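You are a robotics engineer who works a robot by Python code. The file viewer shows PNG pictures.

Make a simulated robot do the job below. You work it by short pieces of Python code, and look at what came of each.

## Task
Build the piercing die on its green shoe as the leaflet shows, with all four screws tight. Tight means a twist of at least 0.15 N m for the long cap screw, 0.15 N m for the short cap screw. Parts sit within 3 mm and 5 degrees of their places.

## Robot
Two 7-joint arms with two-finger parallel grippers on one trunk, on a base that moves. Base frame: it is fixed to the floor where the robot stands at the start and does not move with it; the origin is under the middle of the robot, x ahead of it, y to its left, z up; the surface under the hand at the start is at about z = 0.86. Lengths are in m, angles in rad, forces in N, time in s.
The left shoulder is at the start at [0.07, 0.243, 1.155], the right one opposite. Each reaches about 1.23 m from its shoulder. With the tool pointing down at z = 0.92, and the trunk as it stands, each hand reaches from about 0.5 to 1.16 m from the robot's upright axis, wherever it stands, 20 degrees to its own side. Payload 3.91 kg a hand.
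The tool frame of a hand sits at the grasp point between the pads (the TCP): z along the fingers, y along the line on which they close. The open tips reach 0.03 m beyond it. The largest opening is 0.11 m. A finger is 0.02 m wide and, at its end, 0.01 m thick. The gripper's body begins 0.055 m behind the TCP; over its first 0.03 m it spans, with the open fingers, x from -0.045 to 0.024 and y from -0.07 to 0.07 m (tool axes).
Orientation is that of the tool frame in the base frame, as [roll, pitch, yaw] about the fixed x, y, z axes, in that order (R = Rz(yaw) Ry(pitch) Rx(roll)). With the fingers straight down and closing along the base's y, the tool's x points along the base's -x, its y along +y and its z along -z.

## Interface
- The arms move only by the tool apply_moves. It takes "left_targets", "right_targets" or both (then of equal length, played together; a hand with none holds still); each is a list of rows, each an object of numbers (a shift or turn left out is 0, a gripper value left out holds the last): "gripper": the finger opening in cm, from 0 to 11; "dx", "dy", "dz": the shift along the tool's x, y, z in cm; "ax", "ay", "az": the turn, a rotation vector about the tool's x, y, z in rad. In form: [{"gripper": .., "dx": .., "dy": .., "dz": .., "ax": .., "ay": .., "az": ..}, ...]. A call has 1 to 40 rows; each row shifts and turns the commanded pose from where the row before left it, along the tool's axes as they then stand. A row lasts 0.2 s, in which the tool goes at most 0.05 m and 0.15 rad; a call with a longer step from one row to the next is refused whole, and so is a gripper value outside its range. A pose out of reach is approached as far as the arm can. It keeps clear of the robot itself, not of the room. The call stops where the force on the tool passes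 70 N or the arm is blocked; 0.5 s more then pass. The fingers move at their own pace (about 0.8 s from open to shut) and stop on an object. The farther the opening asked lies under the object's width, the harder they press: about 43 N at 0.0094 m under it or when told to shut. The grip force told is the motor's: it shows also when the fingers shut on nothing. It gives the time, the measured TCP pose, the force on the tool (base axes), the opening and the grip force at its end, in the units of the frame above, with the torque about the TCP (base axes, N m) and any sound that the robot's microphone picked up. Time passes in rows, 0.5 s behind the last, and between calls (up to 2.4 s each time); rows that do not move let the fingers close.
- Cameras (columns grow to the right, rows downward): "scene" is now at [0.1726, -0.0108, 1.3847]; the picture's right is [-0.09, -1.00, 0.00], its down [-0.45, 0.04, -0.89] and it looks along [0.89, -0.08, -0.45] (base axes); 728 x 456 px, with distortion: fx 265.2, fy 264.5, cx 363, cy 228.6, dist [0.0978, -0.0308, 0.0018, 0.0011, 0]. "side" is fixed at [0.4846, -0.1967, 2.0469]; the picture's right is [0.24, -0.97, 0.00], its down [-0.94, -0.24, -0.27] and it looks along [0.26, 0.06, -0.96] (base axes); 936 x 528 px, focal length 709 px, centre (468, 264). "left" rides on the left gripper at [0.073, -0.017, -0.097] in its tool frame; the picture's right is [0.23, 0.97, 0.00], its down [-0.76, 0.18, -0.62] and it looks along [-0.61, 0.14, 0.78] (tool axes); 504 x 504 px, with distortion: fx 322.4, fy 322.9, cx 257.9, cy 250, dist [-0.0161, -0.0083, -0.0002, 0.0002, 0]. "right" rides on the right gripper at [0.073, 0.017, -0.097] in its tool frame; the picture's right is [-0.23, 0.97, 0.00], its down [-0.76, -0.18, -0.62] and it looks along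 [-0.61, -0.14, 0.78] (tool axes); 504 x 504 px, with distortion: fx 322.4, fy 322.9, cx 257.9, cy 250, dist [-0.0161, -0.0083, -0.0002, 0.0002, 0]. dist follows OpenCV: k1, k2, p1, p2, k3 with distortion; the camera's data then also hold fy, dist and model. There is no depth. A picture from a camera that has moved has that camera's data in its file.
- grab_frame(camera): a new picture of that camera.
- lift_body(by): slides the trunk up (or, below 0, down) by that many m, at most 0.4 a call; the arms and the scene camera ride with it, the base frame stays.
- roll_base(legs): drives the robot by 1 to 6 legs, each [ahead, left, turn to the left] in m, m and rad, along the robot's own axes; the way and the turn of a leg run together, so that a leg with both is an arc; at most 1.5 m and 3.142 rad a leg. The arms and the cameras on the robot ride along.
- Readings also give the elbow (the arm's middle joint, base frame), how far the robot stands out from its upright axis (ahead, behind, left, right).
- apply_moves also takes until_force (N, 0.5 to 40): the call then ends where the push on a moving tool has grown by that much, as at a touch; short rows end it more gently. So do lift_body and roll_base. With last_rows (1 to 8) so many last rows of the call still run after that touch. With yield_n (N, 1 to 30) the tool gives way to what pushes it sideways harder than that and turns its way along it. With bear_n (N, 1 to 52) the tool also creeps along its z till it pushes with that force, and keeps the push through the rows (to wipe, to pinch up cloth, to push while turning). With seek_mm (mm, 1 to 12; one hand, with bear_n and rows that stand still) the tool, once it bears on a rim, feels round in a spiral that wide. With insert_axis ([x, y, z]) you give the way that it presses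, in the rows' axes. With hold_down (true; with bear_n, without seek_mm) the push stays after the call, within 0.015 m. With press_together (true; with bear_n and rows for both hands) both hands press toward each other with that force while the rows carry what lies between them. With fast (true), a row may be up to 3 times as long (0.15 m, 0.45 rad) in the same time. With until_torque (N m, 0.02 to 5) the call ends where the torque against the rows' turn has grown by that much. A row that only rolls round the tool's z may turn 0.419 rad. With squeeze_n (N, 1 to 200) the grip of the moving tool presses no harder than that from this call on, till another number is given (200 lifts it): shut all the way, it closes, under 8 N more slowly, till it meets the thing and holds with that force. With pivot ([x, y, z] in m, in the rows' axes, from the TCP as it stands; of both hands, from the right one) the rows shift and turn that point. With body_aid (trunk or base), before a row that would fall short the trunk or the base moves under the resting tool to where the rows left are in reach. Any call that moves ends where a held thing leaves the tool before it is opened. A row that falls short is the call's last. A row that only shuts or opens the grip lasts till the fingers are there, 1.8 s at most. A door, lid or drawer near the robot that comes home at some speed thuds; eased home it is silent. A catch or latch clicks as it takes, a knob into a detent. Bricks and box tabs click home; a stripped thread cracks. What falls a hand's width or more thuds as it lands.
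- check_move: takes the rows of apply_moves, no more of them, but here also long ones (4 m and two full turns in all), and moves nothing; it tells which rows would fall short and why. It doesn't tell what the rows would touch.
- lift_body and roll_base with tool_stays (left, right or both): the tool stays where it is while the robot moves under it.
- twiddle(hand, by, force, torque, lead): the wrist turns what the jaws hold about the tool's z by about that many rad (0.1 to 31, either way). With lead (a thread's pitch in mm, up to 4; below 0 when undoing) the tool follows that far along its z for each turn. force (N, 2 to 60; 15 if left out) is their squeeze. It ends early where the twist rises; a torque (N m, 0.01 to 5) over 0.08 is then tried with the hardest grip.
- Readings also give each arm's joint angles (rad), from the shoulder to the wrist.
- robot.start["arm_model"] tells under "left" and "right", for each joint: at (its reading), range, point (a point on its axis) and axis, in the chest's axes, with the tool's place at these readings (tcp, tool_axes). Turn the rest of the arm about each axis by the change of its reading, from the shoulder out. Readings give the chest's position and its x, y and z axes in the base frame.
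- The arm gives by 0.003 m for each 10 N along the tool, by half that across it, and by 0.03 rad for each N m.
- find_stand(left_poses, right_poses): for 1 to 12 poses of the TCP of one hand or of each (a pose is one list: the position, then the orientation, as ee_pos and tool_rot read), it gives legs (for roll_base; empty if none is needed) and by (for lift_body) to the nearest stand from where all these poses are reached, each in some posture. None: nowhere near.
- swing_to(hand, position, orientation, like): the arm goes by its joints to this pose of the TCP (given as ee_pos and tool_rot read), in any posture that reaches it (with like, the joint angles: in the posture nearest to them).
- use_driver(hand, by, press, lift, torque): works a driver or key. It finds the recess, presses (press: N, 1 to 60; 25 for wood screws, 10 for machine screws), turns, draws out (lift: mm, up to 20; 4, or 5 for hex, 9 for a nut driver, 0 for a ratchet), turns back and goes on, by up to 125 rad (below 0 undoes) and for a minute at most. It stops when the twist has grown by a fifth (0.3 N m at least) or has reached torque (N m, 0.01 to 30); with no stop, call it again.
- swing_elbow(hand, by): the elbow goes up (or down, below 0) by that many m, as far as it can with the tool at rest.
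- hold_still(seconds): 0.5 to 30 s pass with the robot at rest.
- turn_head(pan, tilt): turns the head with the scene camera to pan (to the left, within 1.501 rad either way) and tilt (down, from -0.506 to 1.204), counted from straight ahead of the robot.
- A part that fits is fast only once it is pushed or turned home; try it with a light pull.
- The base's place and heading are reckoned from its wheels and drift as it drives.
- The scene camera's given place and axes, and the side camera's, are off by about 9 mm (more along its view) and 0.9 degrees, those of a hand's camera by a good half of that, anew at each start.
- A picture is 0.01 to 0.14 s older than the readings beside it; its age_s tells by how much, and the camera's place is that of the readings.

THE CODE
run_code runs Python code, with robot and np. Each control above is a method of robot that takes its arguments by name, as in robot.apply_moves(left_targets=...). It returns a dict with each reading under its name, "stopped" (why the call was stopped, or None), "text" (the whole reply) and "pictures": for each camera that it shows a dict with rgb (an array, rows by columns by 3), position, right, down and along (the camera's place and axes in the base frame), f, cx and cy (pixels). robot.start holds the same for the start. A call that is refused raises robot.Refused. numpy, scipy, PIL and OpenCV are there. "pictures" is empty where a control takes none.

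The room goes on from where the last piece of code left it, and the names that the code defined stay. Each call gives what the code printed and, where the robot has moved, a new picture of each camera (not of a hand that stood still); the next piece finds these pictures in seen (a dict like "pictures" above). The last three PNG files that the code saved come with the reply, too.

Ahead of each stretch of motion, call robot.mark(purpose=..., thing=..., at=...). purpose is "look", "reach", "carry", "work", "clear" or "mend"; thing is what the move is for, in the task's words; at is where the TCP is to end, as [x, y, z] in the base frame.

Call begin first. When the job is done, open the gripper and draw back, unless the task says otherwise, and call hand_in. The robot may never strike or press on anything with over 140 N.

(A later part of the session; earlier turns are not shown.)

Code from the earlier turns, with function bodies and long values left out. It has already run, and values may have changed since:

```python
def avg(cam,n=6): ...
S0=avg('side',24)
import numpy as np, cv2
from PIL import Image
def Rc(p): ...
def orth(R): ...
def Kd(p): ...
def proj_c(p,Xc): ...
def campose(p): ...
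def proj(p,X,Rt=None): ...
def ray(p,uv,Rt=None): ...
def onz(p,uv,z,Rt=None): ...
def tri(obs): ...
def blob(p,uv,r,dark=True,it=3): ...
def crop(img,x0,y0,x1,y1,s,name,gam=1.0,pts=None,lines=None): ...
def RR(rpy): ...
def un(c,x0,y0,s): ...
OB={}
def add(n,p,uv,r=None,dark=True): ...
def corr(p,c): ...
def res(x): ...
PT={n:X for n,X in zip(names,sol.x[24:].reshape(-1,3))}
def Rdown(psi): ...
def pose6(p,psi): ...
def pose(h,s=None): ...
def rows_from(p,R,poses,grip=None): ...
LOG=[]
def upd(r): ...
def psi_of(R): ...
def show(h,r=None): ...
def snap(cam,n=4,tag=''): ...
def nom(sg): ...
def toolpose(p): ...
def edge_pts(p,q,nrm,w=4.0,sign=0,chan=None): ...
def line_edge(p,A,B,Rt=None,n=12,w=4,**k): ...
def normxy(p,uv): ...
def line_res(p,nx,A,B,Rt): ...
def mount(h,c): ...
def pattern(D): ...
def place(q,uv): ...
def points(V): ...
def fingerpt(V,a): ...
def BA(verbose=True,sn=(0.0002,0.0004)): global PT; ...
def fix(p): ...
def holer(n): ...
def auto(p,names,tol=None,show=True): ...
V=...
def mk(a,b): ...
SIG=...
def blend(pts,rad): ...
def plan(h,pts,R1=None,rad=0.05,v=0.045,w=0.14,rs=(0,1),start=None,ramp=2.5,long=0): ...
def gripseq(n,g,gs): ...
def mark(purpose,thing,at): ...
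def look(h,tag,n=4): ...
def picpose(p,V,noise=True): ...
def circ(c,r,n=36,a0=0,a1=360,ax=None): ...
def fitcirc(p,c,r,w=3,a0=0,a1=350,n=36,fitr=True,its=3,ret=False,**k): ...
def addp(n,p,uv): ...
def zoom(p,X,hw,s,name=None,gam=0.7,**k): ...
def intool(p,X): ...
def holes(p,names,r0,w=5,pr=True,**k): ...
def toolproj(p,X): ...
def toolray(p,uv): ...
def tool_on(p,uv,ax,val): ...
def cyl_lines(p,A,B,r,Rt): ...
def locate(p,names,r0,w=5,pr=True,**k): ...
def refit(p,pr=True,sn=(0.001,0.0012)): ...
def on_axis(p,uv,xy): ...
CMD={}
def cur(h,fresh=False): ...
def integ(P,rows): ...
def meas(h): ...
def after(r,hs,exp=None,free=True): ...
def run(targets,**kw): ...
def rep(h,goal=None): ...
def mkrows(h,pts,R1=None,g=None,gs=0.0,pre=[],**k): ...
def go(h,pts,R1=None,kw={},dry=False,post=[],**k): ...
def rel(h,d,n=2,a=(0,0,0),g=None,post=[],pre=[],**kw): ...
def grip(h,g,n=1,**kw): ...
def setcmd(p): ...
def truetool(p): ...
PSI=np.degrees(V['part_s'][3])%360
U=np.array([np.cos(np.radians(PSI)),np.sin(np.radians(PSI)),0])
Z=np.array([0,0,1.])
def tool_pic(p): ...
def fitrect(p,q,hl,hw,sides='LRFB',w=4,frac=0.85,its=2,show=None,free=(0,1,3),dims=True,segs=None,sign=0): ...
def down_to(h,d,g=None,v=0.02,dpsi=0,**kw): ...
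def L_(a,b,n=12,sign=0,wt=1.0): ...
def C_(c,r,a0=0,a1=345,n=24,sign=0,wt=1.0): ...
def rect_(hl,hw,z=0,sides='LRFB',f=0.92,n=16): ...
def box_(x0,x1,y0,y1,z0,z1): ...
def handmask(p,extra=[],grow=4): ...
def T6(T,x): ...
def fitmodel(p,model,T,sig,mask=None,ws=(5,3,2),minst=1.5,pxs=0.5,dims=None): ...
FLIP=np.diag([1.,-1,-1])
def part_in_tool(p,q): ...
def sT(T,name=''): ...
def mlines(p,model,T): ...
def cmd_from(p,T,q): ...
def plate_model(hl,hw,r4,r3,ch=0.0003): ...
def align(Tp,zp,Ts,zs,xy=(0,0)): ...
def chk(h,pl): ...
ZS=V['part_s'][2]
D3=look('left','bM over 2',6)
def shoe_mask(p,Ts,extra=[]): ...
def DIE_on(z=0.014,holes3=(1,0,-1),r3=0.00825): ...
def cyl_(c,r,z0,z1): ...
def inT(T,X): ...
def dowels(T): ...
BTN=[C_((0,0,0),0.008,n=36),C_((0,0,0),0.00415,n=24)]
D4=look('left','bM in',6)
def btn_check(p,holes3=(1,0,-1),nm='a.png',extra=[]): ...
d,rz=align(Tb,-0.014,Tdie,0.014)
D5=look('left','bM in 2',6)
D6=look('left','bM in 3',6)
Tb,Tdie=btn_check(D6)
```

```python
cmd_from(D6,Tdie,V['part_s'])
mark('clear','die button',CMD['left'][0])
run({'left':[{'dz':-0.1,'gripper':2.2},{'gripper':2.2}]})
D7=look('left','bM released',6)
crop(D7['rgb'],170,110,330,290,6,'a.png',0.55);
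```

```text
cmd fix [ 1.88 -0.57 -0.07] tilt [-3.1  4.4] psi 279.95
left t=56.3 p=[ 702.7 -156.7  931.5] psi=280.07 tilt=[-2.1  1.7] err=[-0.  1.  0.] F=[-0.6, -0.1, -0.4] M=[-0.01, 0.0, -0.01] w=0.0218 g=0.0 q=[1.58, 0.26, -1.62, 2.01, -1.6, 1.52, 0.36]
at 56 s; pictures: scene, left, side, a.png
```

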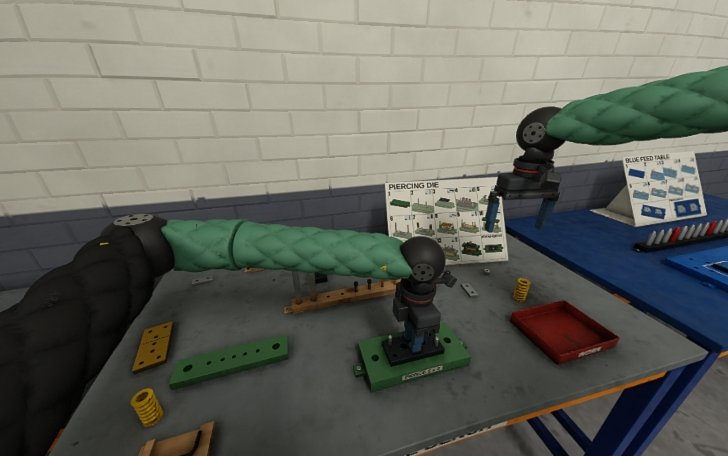

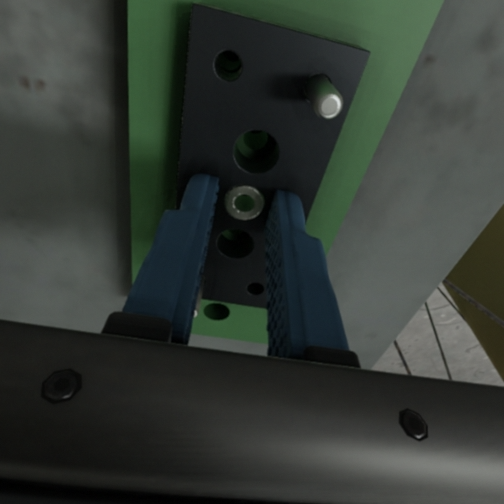

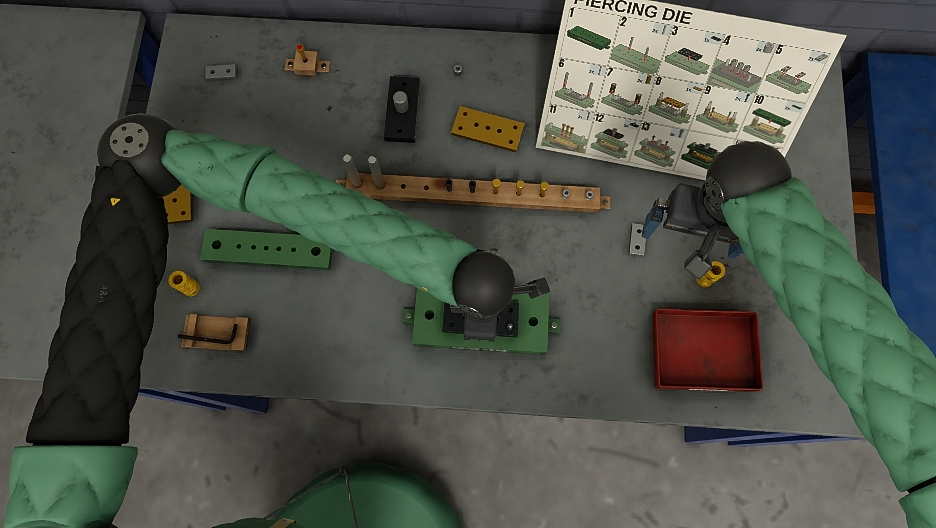

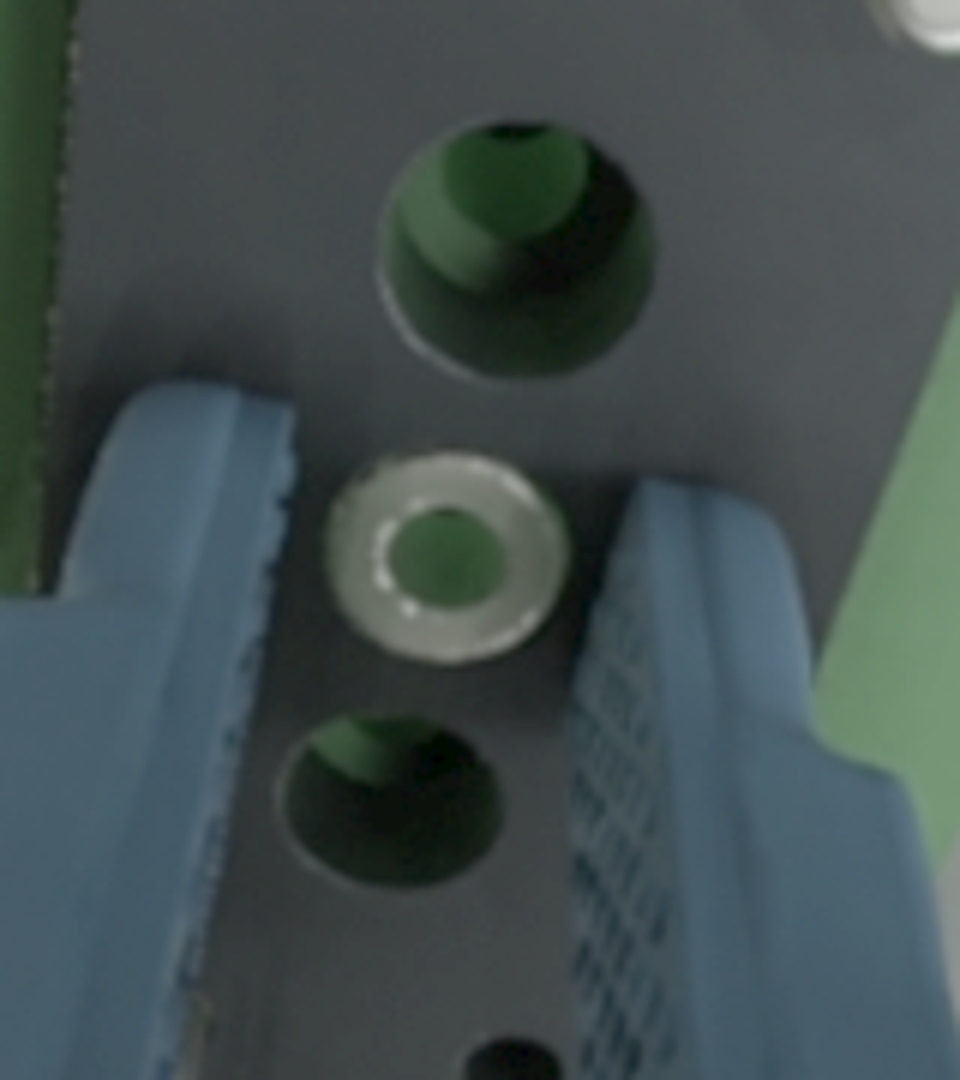

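```python
p0=CMD['left'][0]; tg=np.r_[PT['bF'][:2],0.925]
mark('reach','second die button',tg)
go('left',[np.r_[p0[:2],0.995],np.r_[tg[:2],1.0],tg],PSI,rad=0.045,v=0.047,ramp=3,g=3.0,gs=0.35)
E1=look('left','pre bF',6)
crop(E1['rgb'],0,0,504,360,3,'a.png',0.7,pts=proj(E1,np.array([PT[n] for n in ['bF','kB','kF','pFL','p1','p2','p3','pFR','pBL','pBR']])));
for ps,mid in ((100,140),(280,230)):
    print(ps,chk('right',[([0.93,-0.46,1.02],mid),([0.991,-0.483,0.94],ps),([0.991,-0.483,0.89],ps),([0.991,-0.483,0.97],ps),([0.706,-0.179,0.97],ps),([0.706,-0.179,0.92],ps),([0.706,-0.179,0.97],ps),([0.91,-0.39,0.95],ps),([0.91,-0.39,0.885],ps),([0.711,-0.204,0.97],ps),([0.869,-0.513,0.94],ps),([0.718,-0.243,1.08],ps)]))
```

```text
left t=59.9 p=[1154.5    0.4  924.3] psi=280.10 tilt=[-0.6  1.7] err=[-1.6 -0.2 -0.7] F=[1.1, -0.3, -0.7] M=[-0.01, 0.03, -0.02] w=0.0298 g=0.1 q=[1.55, 0.2, -1.6, 0.94, -1.57, 1.53, -0.65]
100 every row is in reach
280 every row is in reach
at 60 s; pictures: scene, left, side, a.png
```

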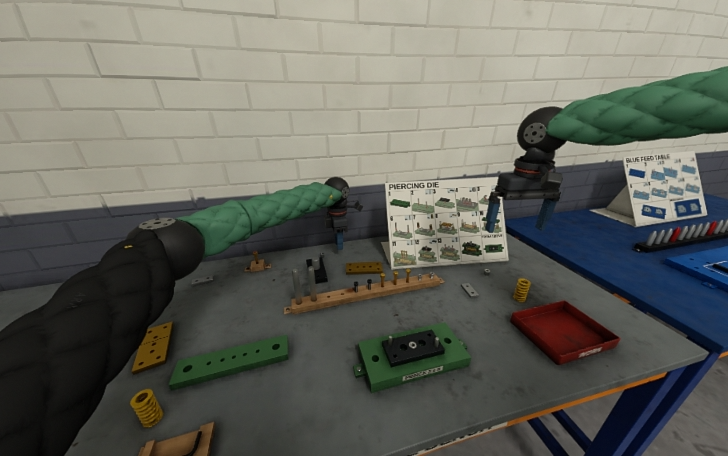

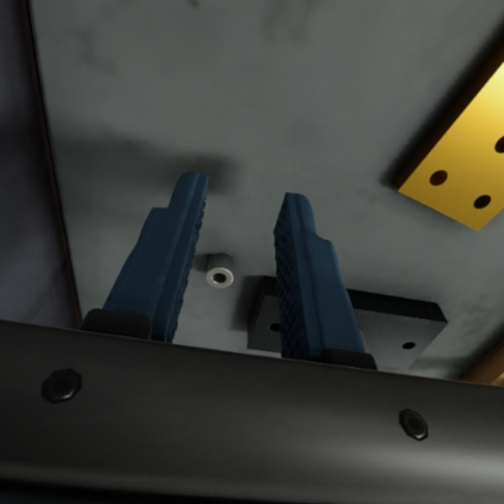

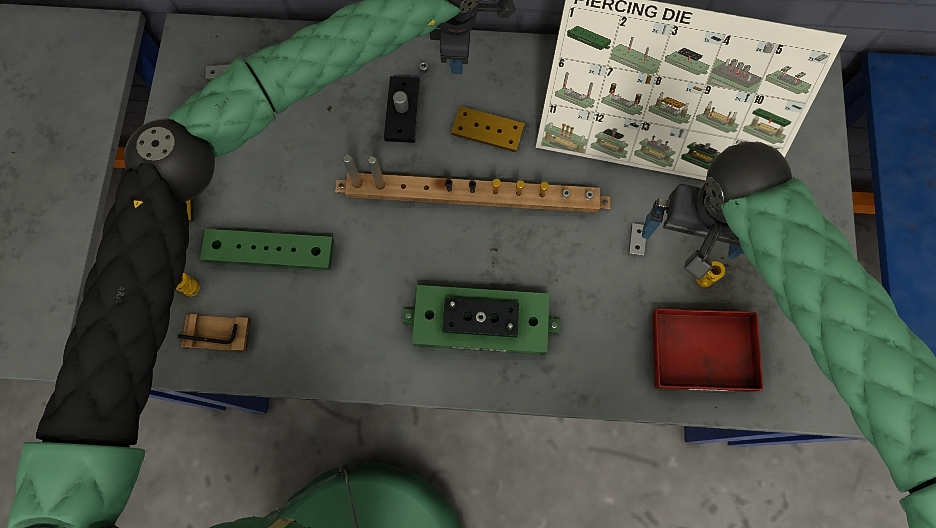

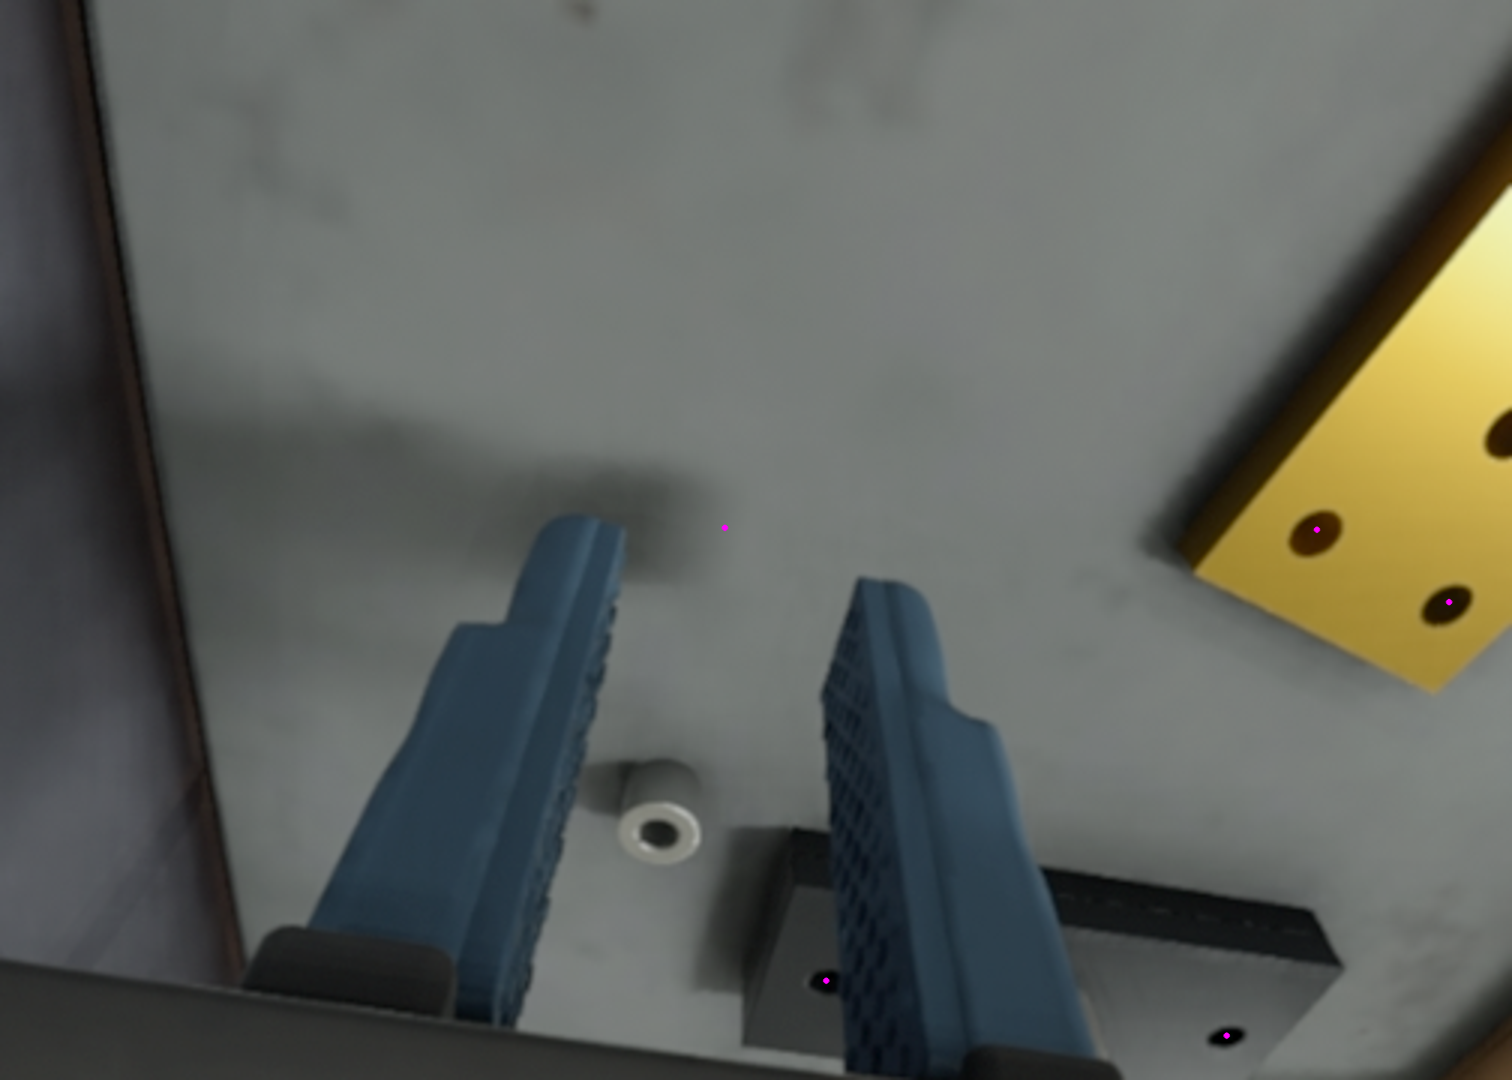

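```python
S2=fix(snap('side',8,'after bF shift'))
holes(E1,['pBL','pFL'],0.0042,w=4,sign=1); holes(E1,['kF'],0.0042,w=3,sign=1)
OB['bF0']=OB.pop('bF'); V['pt_bF0']=V.pop('pt_bF'); SIG['bF0']=0.5
X=onz(E1,un((659,833),0,0,3),0.8708); c,r,e=fitcirc(E1,X,0.008,w=3); print(c,r,e); addp('bF',E1,proj(E1,c)[0])
q=blob(S2,proj(S2,c)[0],1.5); print(q,proj(S2,c)); addp('bF',S2,q); SIG['bF']=0.35
BA(0,sn=(0.001,0.0012)); refit(E1); setcmd(E1); print(PT['bF'],PT['bF0'],intool(E1,PT['bF']))
df=np.abs(S2['rgb'].astype(int)-S0['rgb']).max(2)
Image.fromarray(np.vstack([crop(S0['rgb'],150,30,800,400,2,None),crop(S2['rgb'],150,30,800,400,2,None)])).save('a.png')
print([ (l['t'],l['text'].split('\n')[-1]) for l in LOG[-2:]], [k for k in LOG[-1] if 'sound' in k])
```

```text
pBL off [-0.4  0.7  0. ] dia 8.01 rms 0.03
pFL off [-0.21  0.7   0.  ] dia 7.88 rms 0.04
kF off [-0.45  0.57  0.  ] dia 8.10 rms 0.11
[1.1447 0.0647 0.8708] 0.00809954442313241 0.116504738358214
[423.402   65.0126] [[422.7366  65.5557]]
pic 31 shift [ 0.58 -0.56  0.19 -0.11 -0.08  0.13] res {'kF': [0.0, -0.0], 'pBL': [-0.1, -0.0], 'pFL': [0.1, 0.0], 'bF': [-0.0, 0.0]}
cmd fix [-0.37 -0.68 -0.22]
[1.1454 0.0636 0.8715] [1.156  0.0007 0.8687] [-0.0645 -0.0017  0.0531]
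[(56.3, 'head pan, tilt: [-0.091, 0.457]'), (59.9, 'head pan, tilt: [-0.091, 0.457]')] []
at 60 s; pictures: a.png
```

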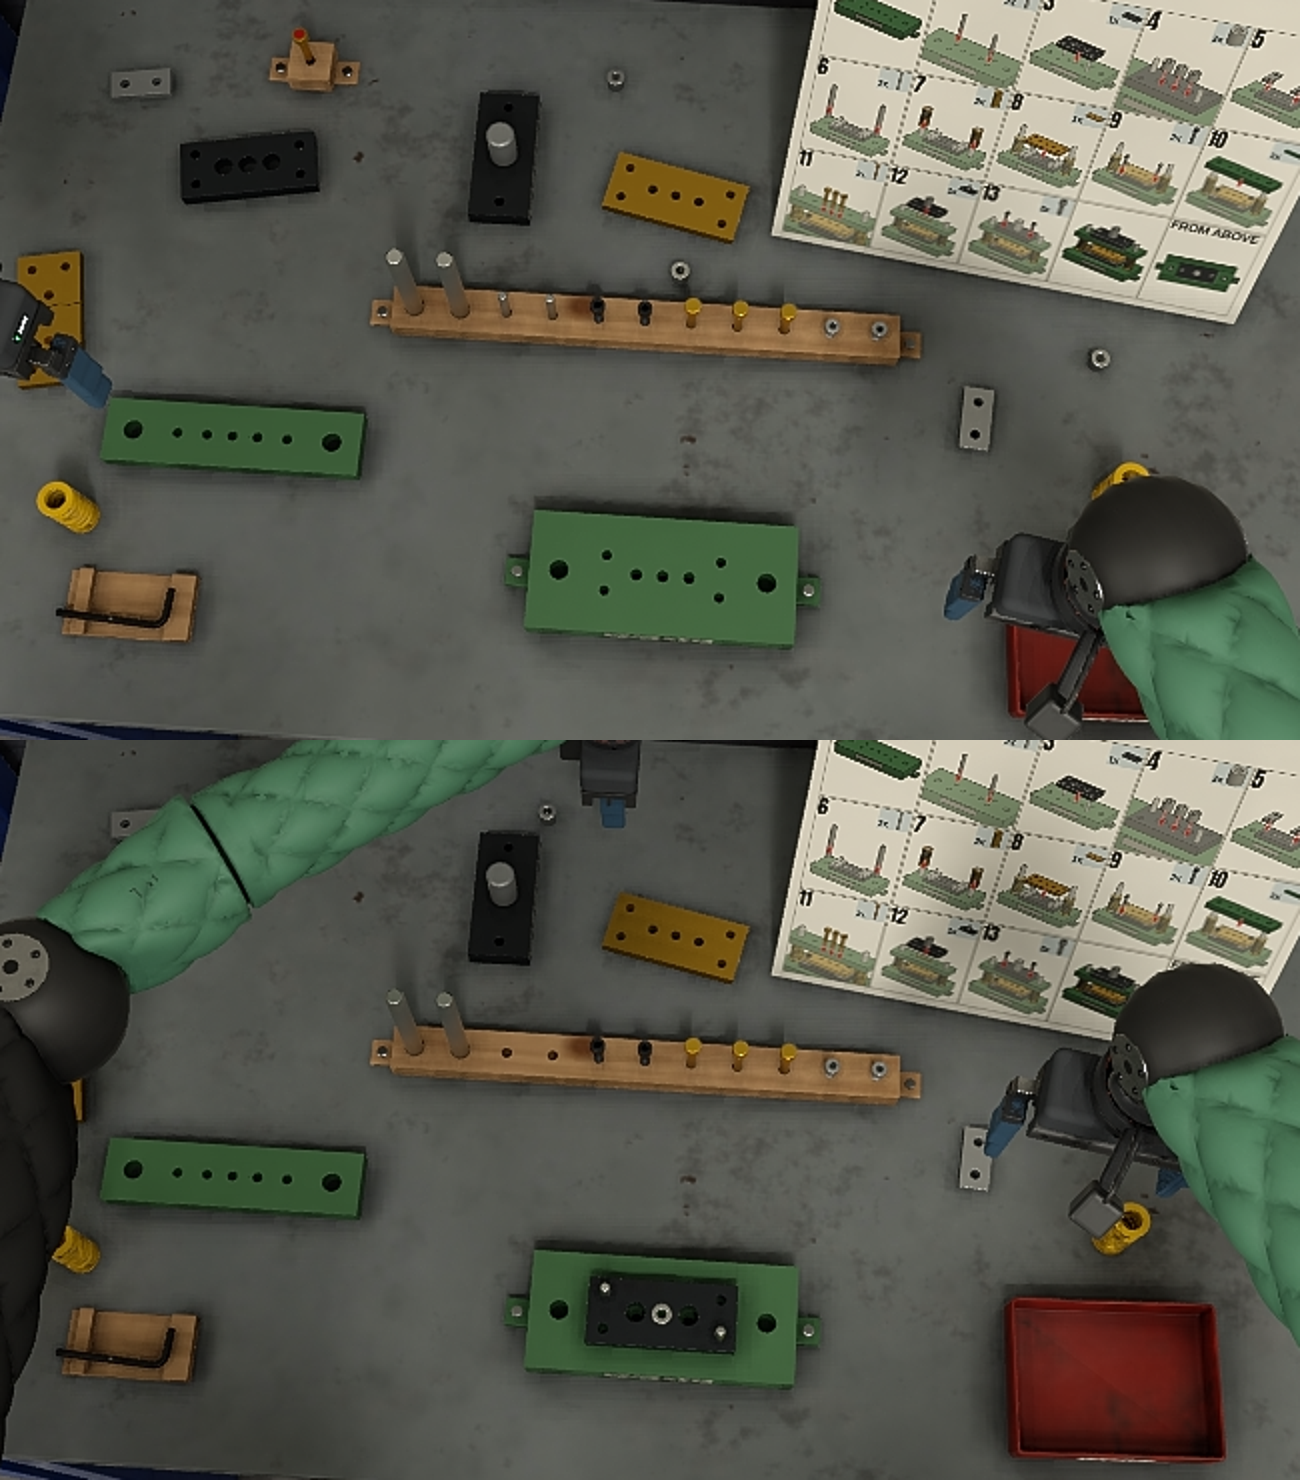

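```python
p0=CMD['left'][0]; b=PT['bF'].copy(); b[2]=0.871; tg=b+0.0235*Z
mark('reach','second die button',tg)
go('left',[np.r_[b[:2],p0[2]],tg],PSI,rad=0.014,v=0.025,ramp=2,g=2.4)
E2=look('left','at bF',6)
Tb,e1,rp=fitmodel(E2,BTN,(np.array([0,0,0.0235]),FLIP),[.003,.003,.0005,.002,.002,.001],handmask(E2,grow=1),ws=(6,3,2)); sT(Tb,'button'); print(rp)
crop(E2['rgb'],170,110,330,290,6,'a.png',0.55,pts=e1,lines=[toolproj(E2,inT(Tb,circ([0,0,-0.014],0.008)))]);
```

```text
left t=61.6 p=[1146.4   63.9  894.9] psi=280.05 tilt=[-0.3  3.5] err=[1.  0.2 0.4] F=[-0.3, 0.0, -0.7] M=[0.0, -0.02, 0.04] w=0.0237 g=0.0 q=[1.53, 0.31, -1.61, 1.04, -1.59, 1.5, -0.66]
button t [-1.41  0.54 23.44] rot(mrad) [0.1 0.  0. ]
[(0, 31, -0.07), (1, 23, -0.23)]
at 62 s; pictures: scene, left, side, a.png
```

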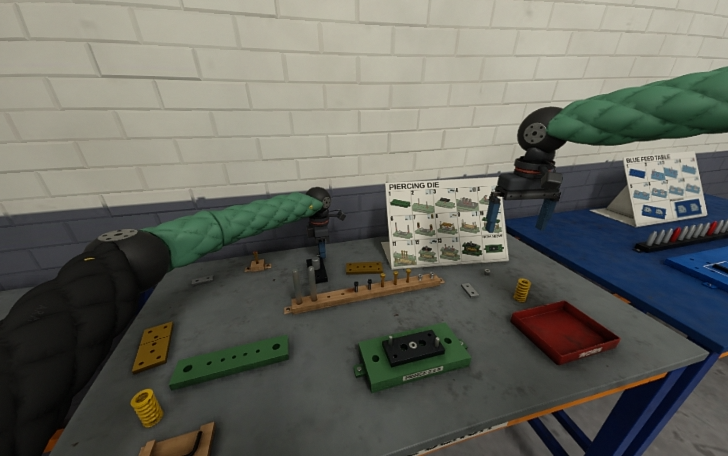

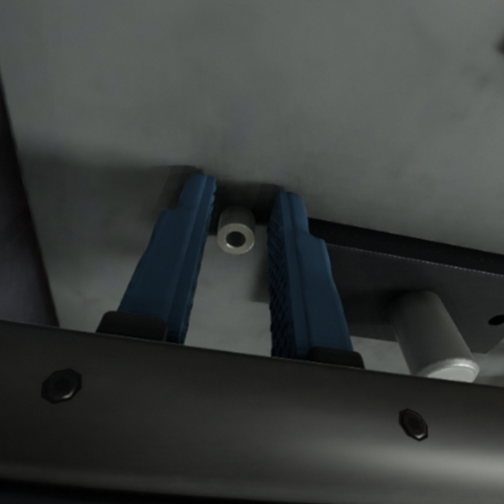

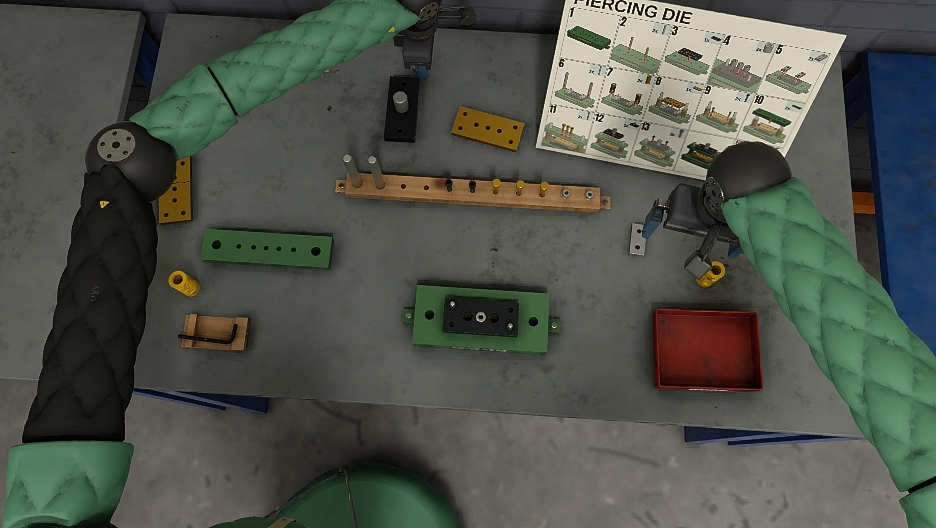

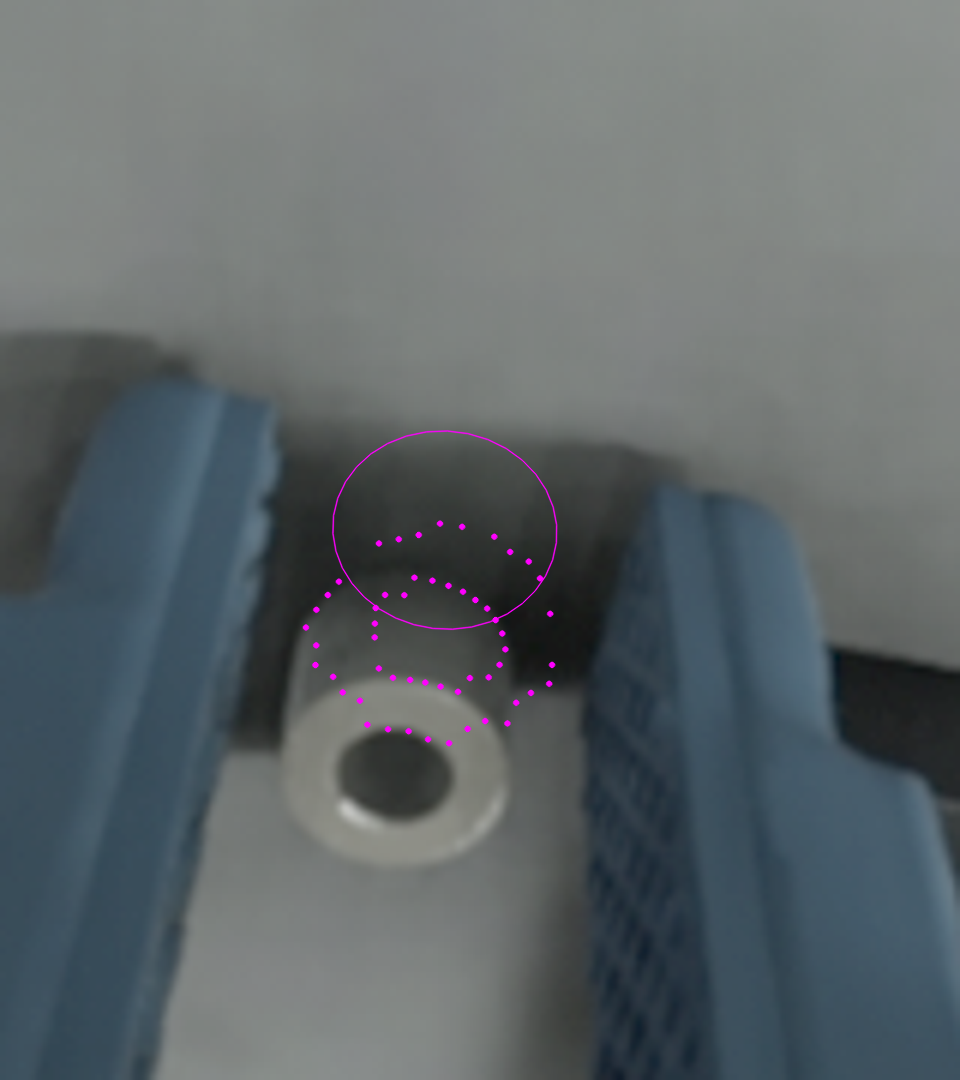

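```python
X=tool_on(E2,un((396,772),170,110,6),2,0.0235); print(X)
Tb,e1,rp=fitmodel(E2,BTN,(X,FLIP),[.003,.003,.0005,.002,.002,.001],handmask(E2,grow=1),ws=(4,3,2)); sT(Tb,'button'); print(rp)
r=upd(robot.hold_still(seconds=0.5))
E3=look('left','at bF b',6)
Tb2,e1,rp=fitmodel(E3,BTN,Tb,[.003,.003,.0005,.002,.002,.001],handmask(E3,grow=1),ws=(4,3,2)); sT(Tb2,'button'); print(rp)
crop(E3['rgb'],170,130,400,330,5,'a.png',0.55,pts=e1,lines=[toolproj(E3,inT(Tb2,circ([0,0,-0.014],0.008)))]);
```

```text
[-0.0127 -0.0001  0.0235]
button t [-13.37  -0.09  23.95] rot(mrad) [-0.1  0.1 -0. ]
[(0, 36, -0.04), (1, 24, 0.41)]
button t [-14.04  -0.04  24.17] rot(mrad) [-0.2  0.  -0. ]
[(0, 36, -0.08), (1, 24, 0.43)]
at 62 s; pictures: scene, side, a.png
```

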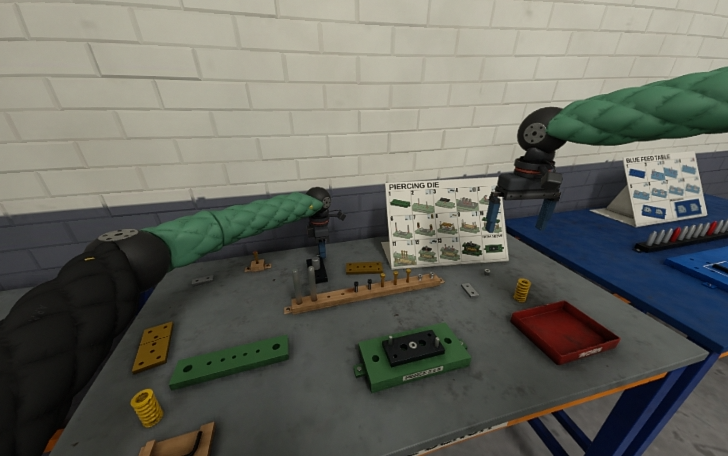

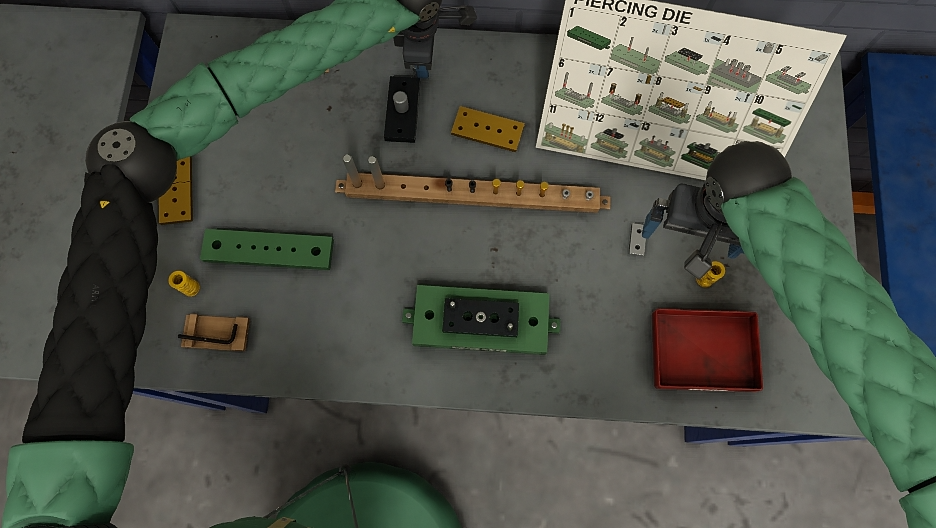

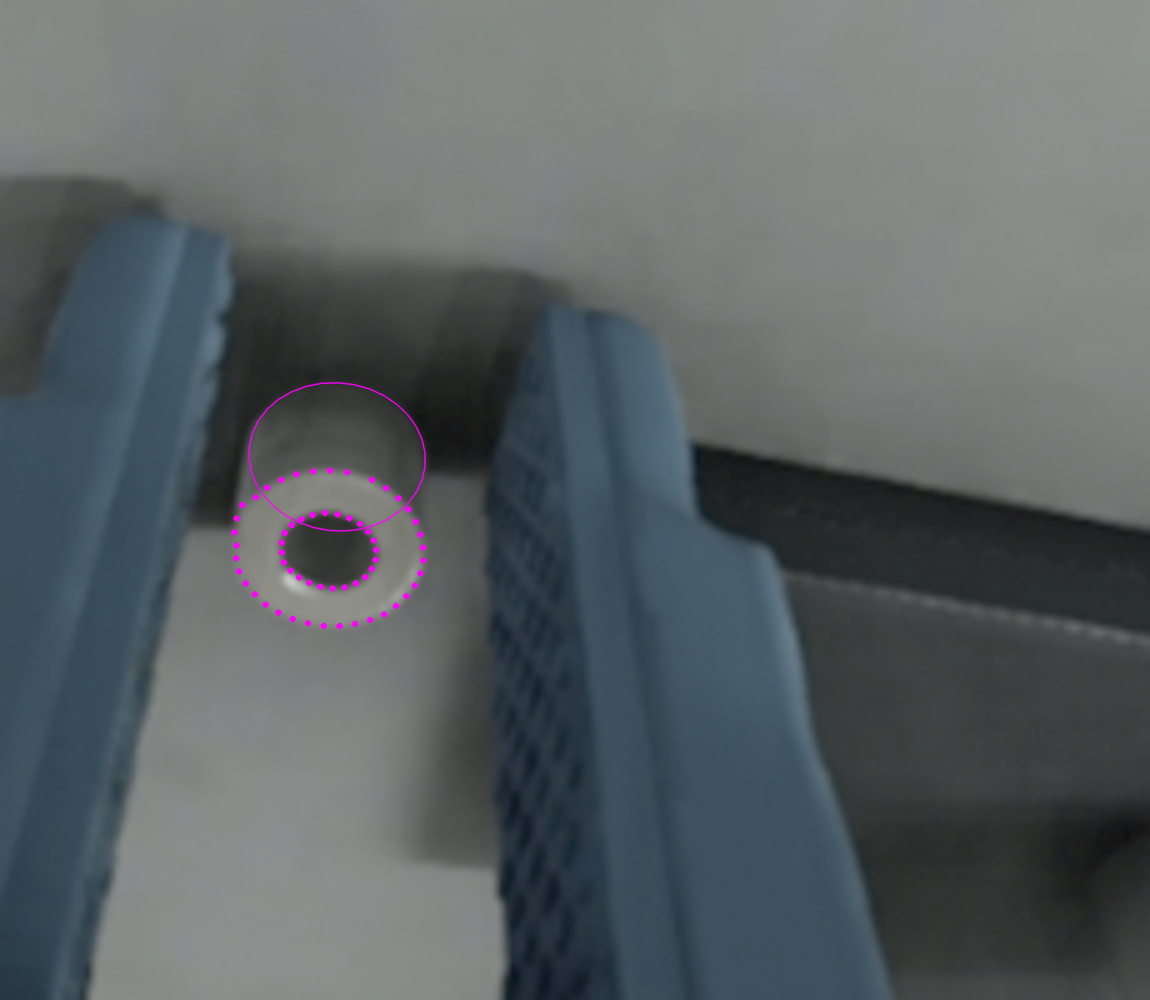

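```python
def both(rl,rr,**kw):
    n=max(len(rl),len(rr)); return run({'left':rl+[{'dz':0}]*(n-len(rl)),'right':rr+[{'dz':0}]*(n-len(rr))},**kw)
mark('reach','second die button',CMD['left'][0]-0.0135*U)
rel('left',[-0.0135,0,0],2,post=[{'dz':0},{'gripper':0}])
p0=CMD['left'][0]; tg=np.r_[PT['s1'][:2],ZS+0.014+0.038+0.008]
rl=mkrows('left',[np.r_[p0[:2],0.99],[0.96,-0.06,1.01],np.r_[tg[:2],1.0],tg],PSI,rad=[0.04,0.1,0.04],v=0.045,ramp=3)
cur('right',True); CMD['right']=meas('right'); PSR=PSI-180
tr=np.r_[PT['bR'][:2],0.925]
rr=mkrows('right',[np.r_[tr[:2],1.02],tr],PSR,rad=0.07,v=0.03,w=0.11,ramp=3,rs=(0,0.8),g=3.0,gs=0.2)
print(len(rl),len(rr))
mark('carry','second die button (right hand reaches for the third)',tg)
both(rl,rr)
E4=look('left','bF over 1',6); F1=look('right','pre bR',6)
Tb,Tdie=btn_check(E4,holes3=(1,-1))
crop(F1['rgb'],0,0,504,360,3,'b.png',0.9,pts=proj(F1,np.array([PT[n] for n in ['bR','gRb','gRf','sprR']])));
```

```text
>> left_mean force: [-0.07, -0.06, 0.09] | right_mean force: [-0.14, 0.45, -0.17]
left t=63.3 p=[1143.1   78.3  895.9] psi=280.08 tilt=[-2.8 -4.6] err=[-0.3  1.3  1.2] F=[0.6, -0.7, 0.1] M=[0.01, -0.02, -0.02] w=0.0137 g=42.8 q=[1.52, 0.34, -1.6, 1.06, -1.58, 1.5, -0.67]
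17 18
left t=68.1 p=[ 698.4 -137.7  945.2] psi=280.56 tilt=[ 2.1 -0.9] err=[ 0.3 -2.2  0.1] F=[0.6, -0.4, -0.2] M=[0.0, 0.02, 0.01] w=0.0136 g=42.9 q=[1.59, 0.29, -1.61, 2.05, -1.58, 1.52, 0.37]
right t=68.1 p=[ 987.9 -482.   927.3] psi=100.43 tilt=[-0.3  3. ] err=[-1.7  1.7  2.3] F=[-0.8, 0.0, -0.5] M=[0.0, -0.01, 0.0] w=0.0296 g=0.1 q=[-0.91, 2.39, 0.44, 1.54, 2.14, -1.01, 1.74]
button t [-0.27  0.22 24.1 ] rot(mrad) [ 0.  -0.1  0. ]
[(0, 18, -0.2), (1, 24, 0.34)]
prior t [19.67  0.07 60.15] rot(mrad) [-1.9 -1.2  4. ]
die t [19.22  0.41 58.96] rot(mrad) [-2.   1.1  7.5]
[(0, 5, 0.8), (2, 19, -0.05), (3, 17, -0.09), (4, 5, 0.6), (6, 24, -0.28), (7, 1, -0.89)]
at 68 s; pictures: scene, right, left, side, a.png, b.png
```

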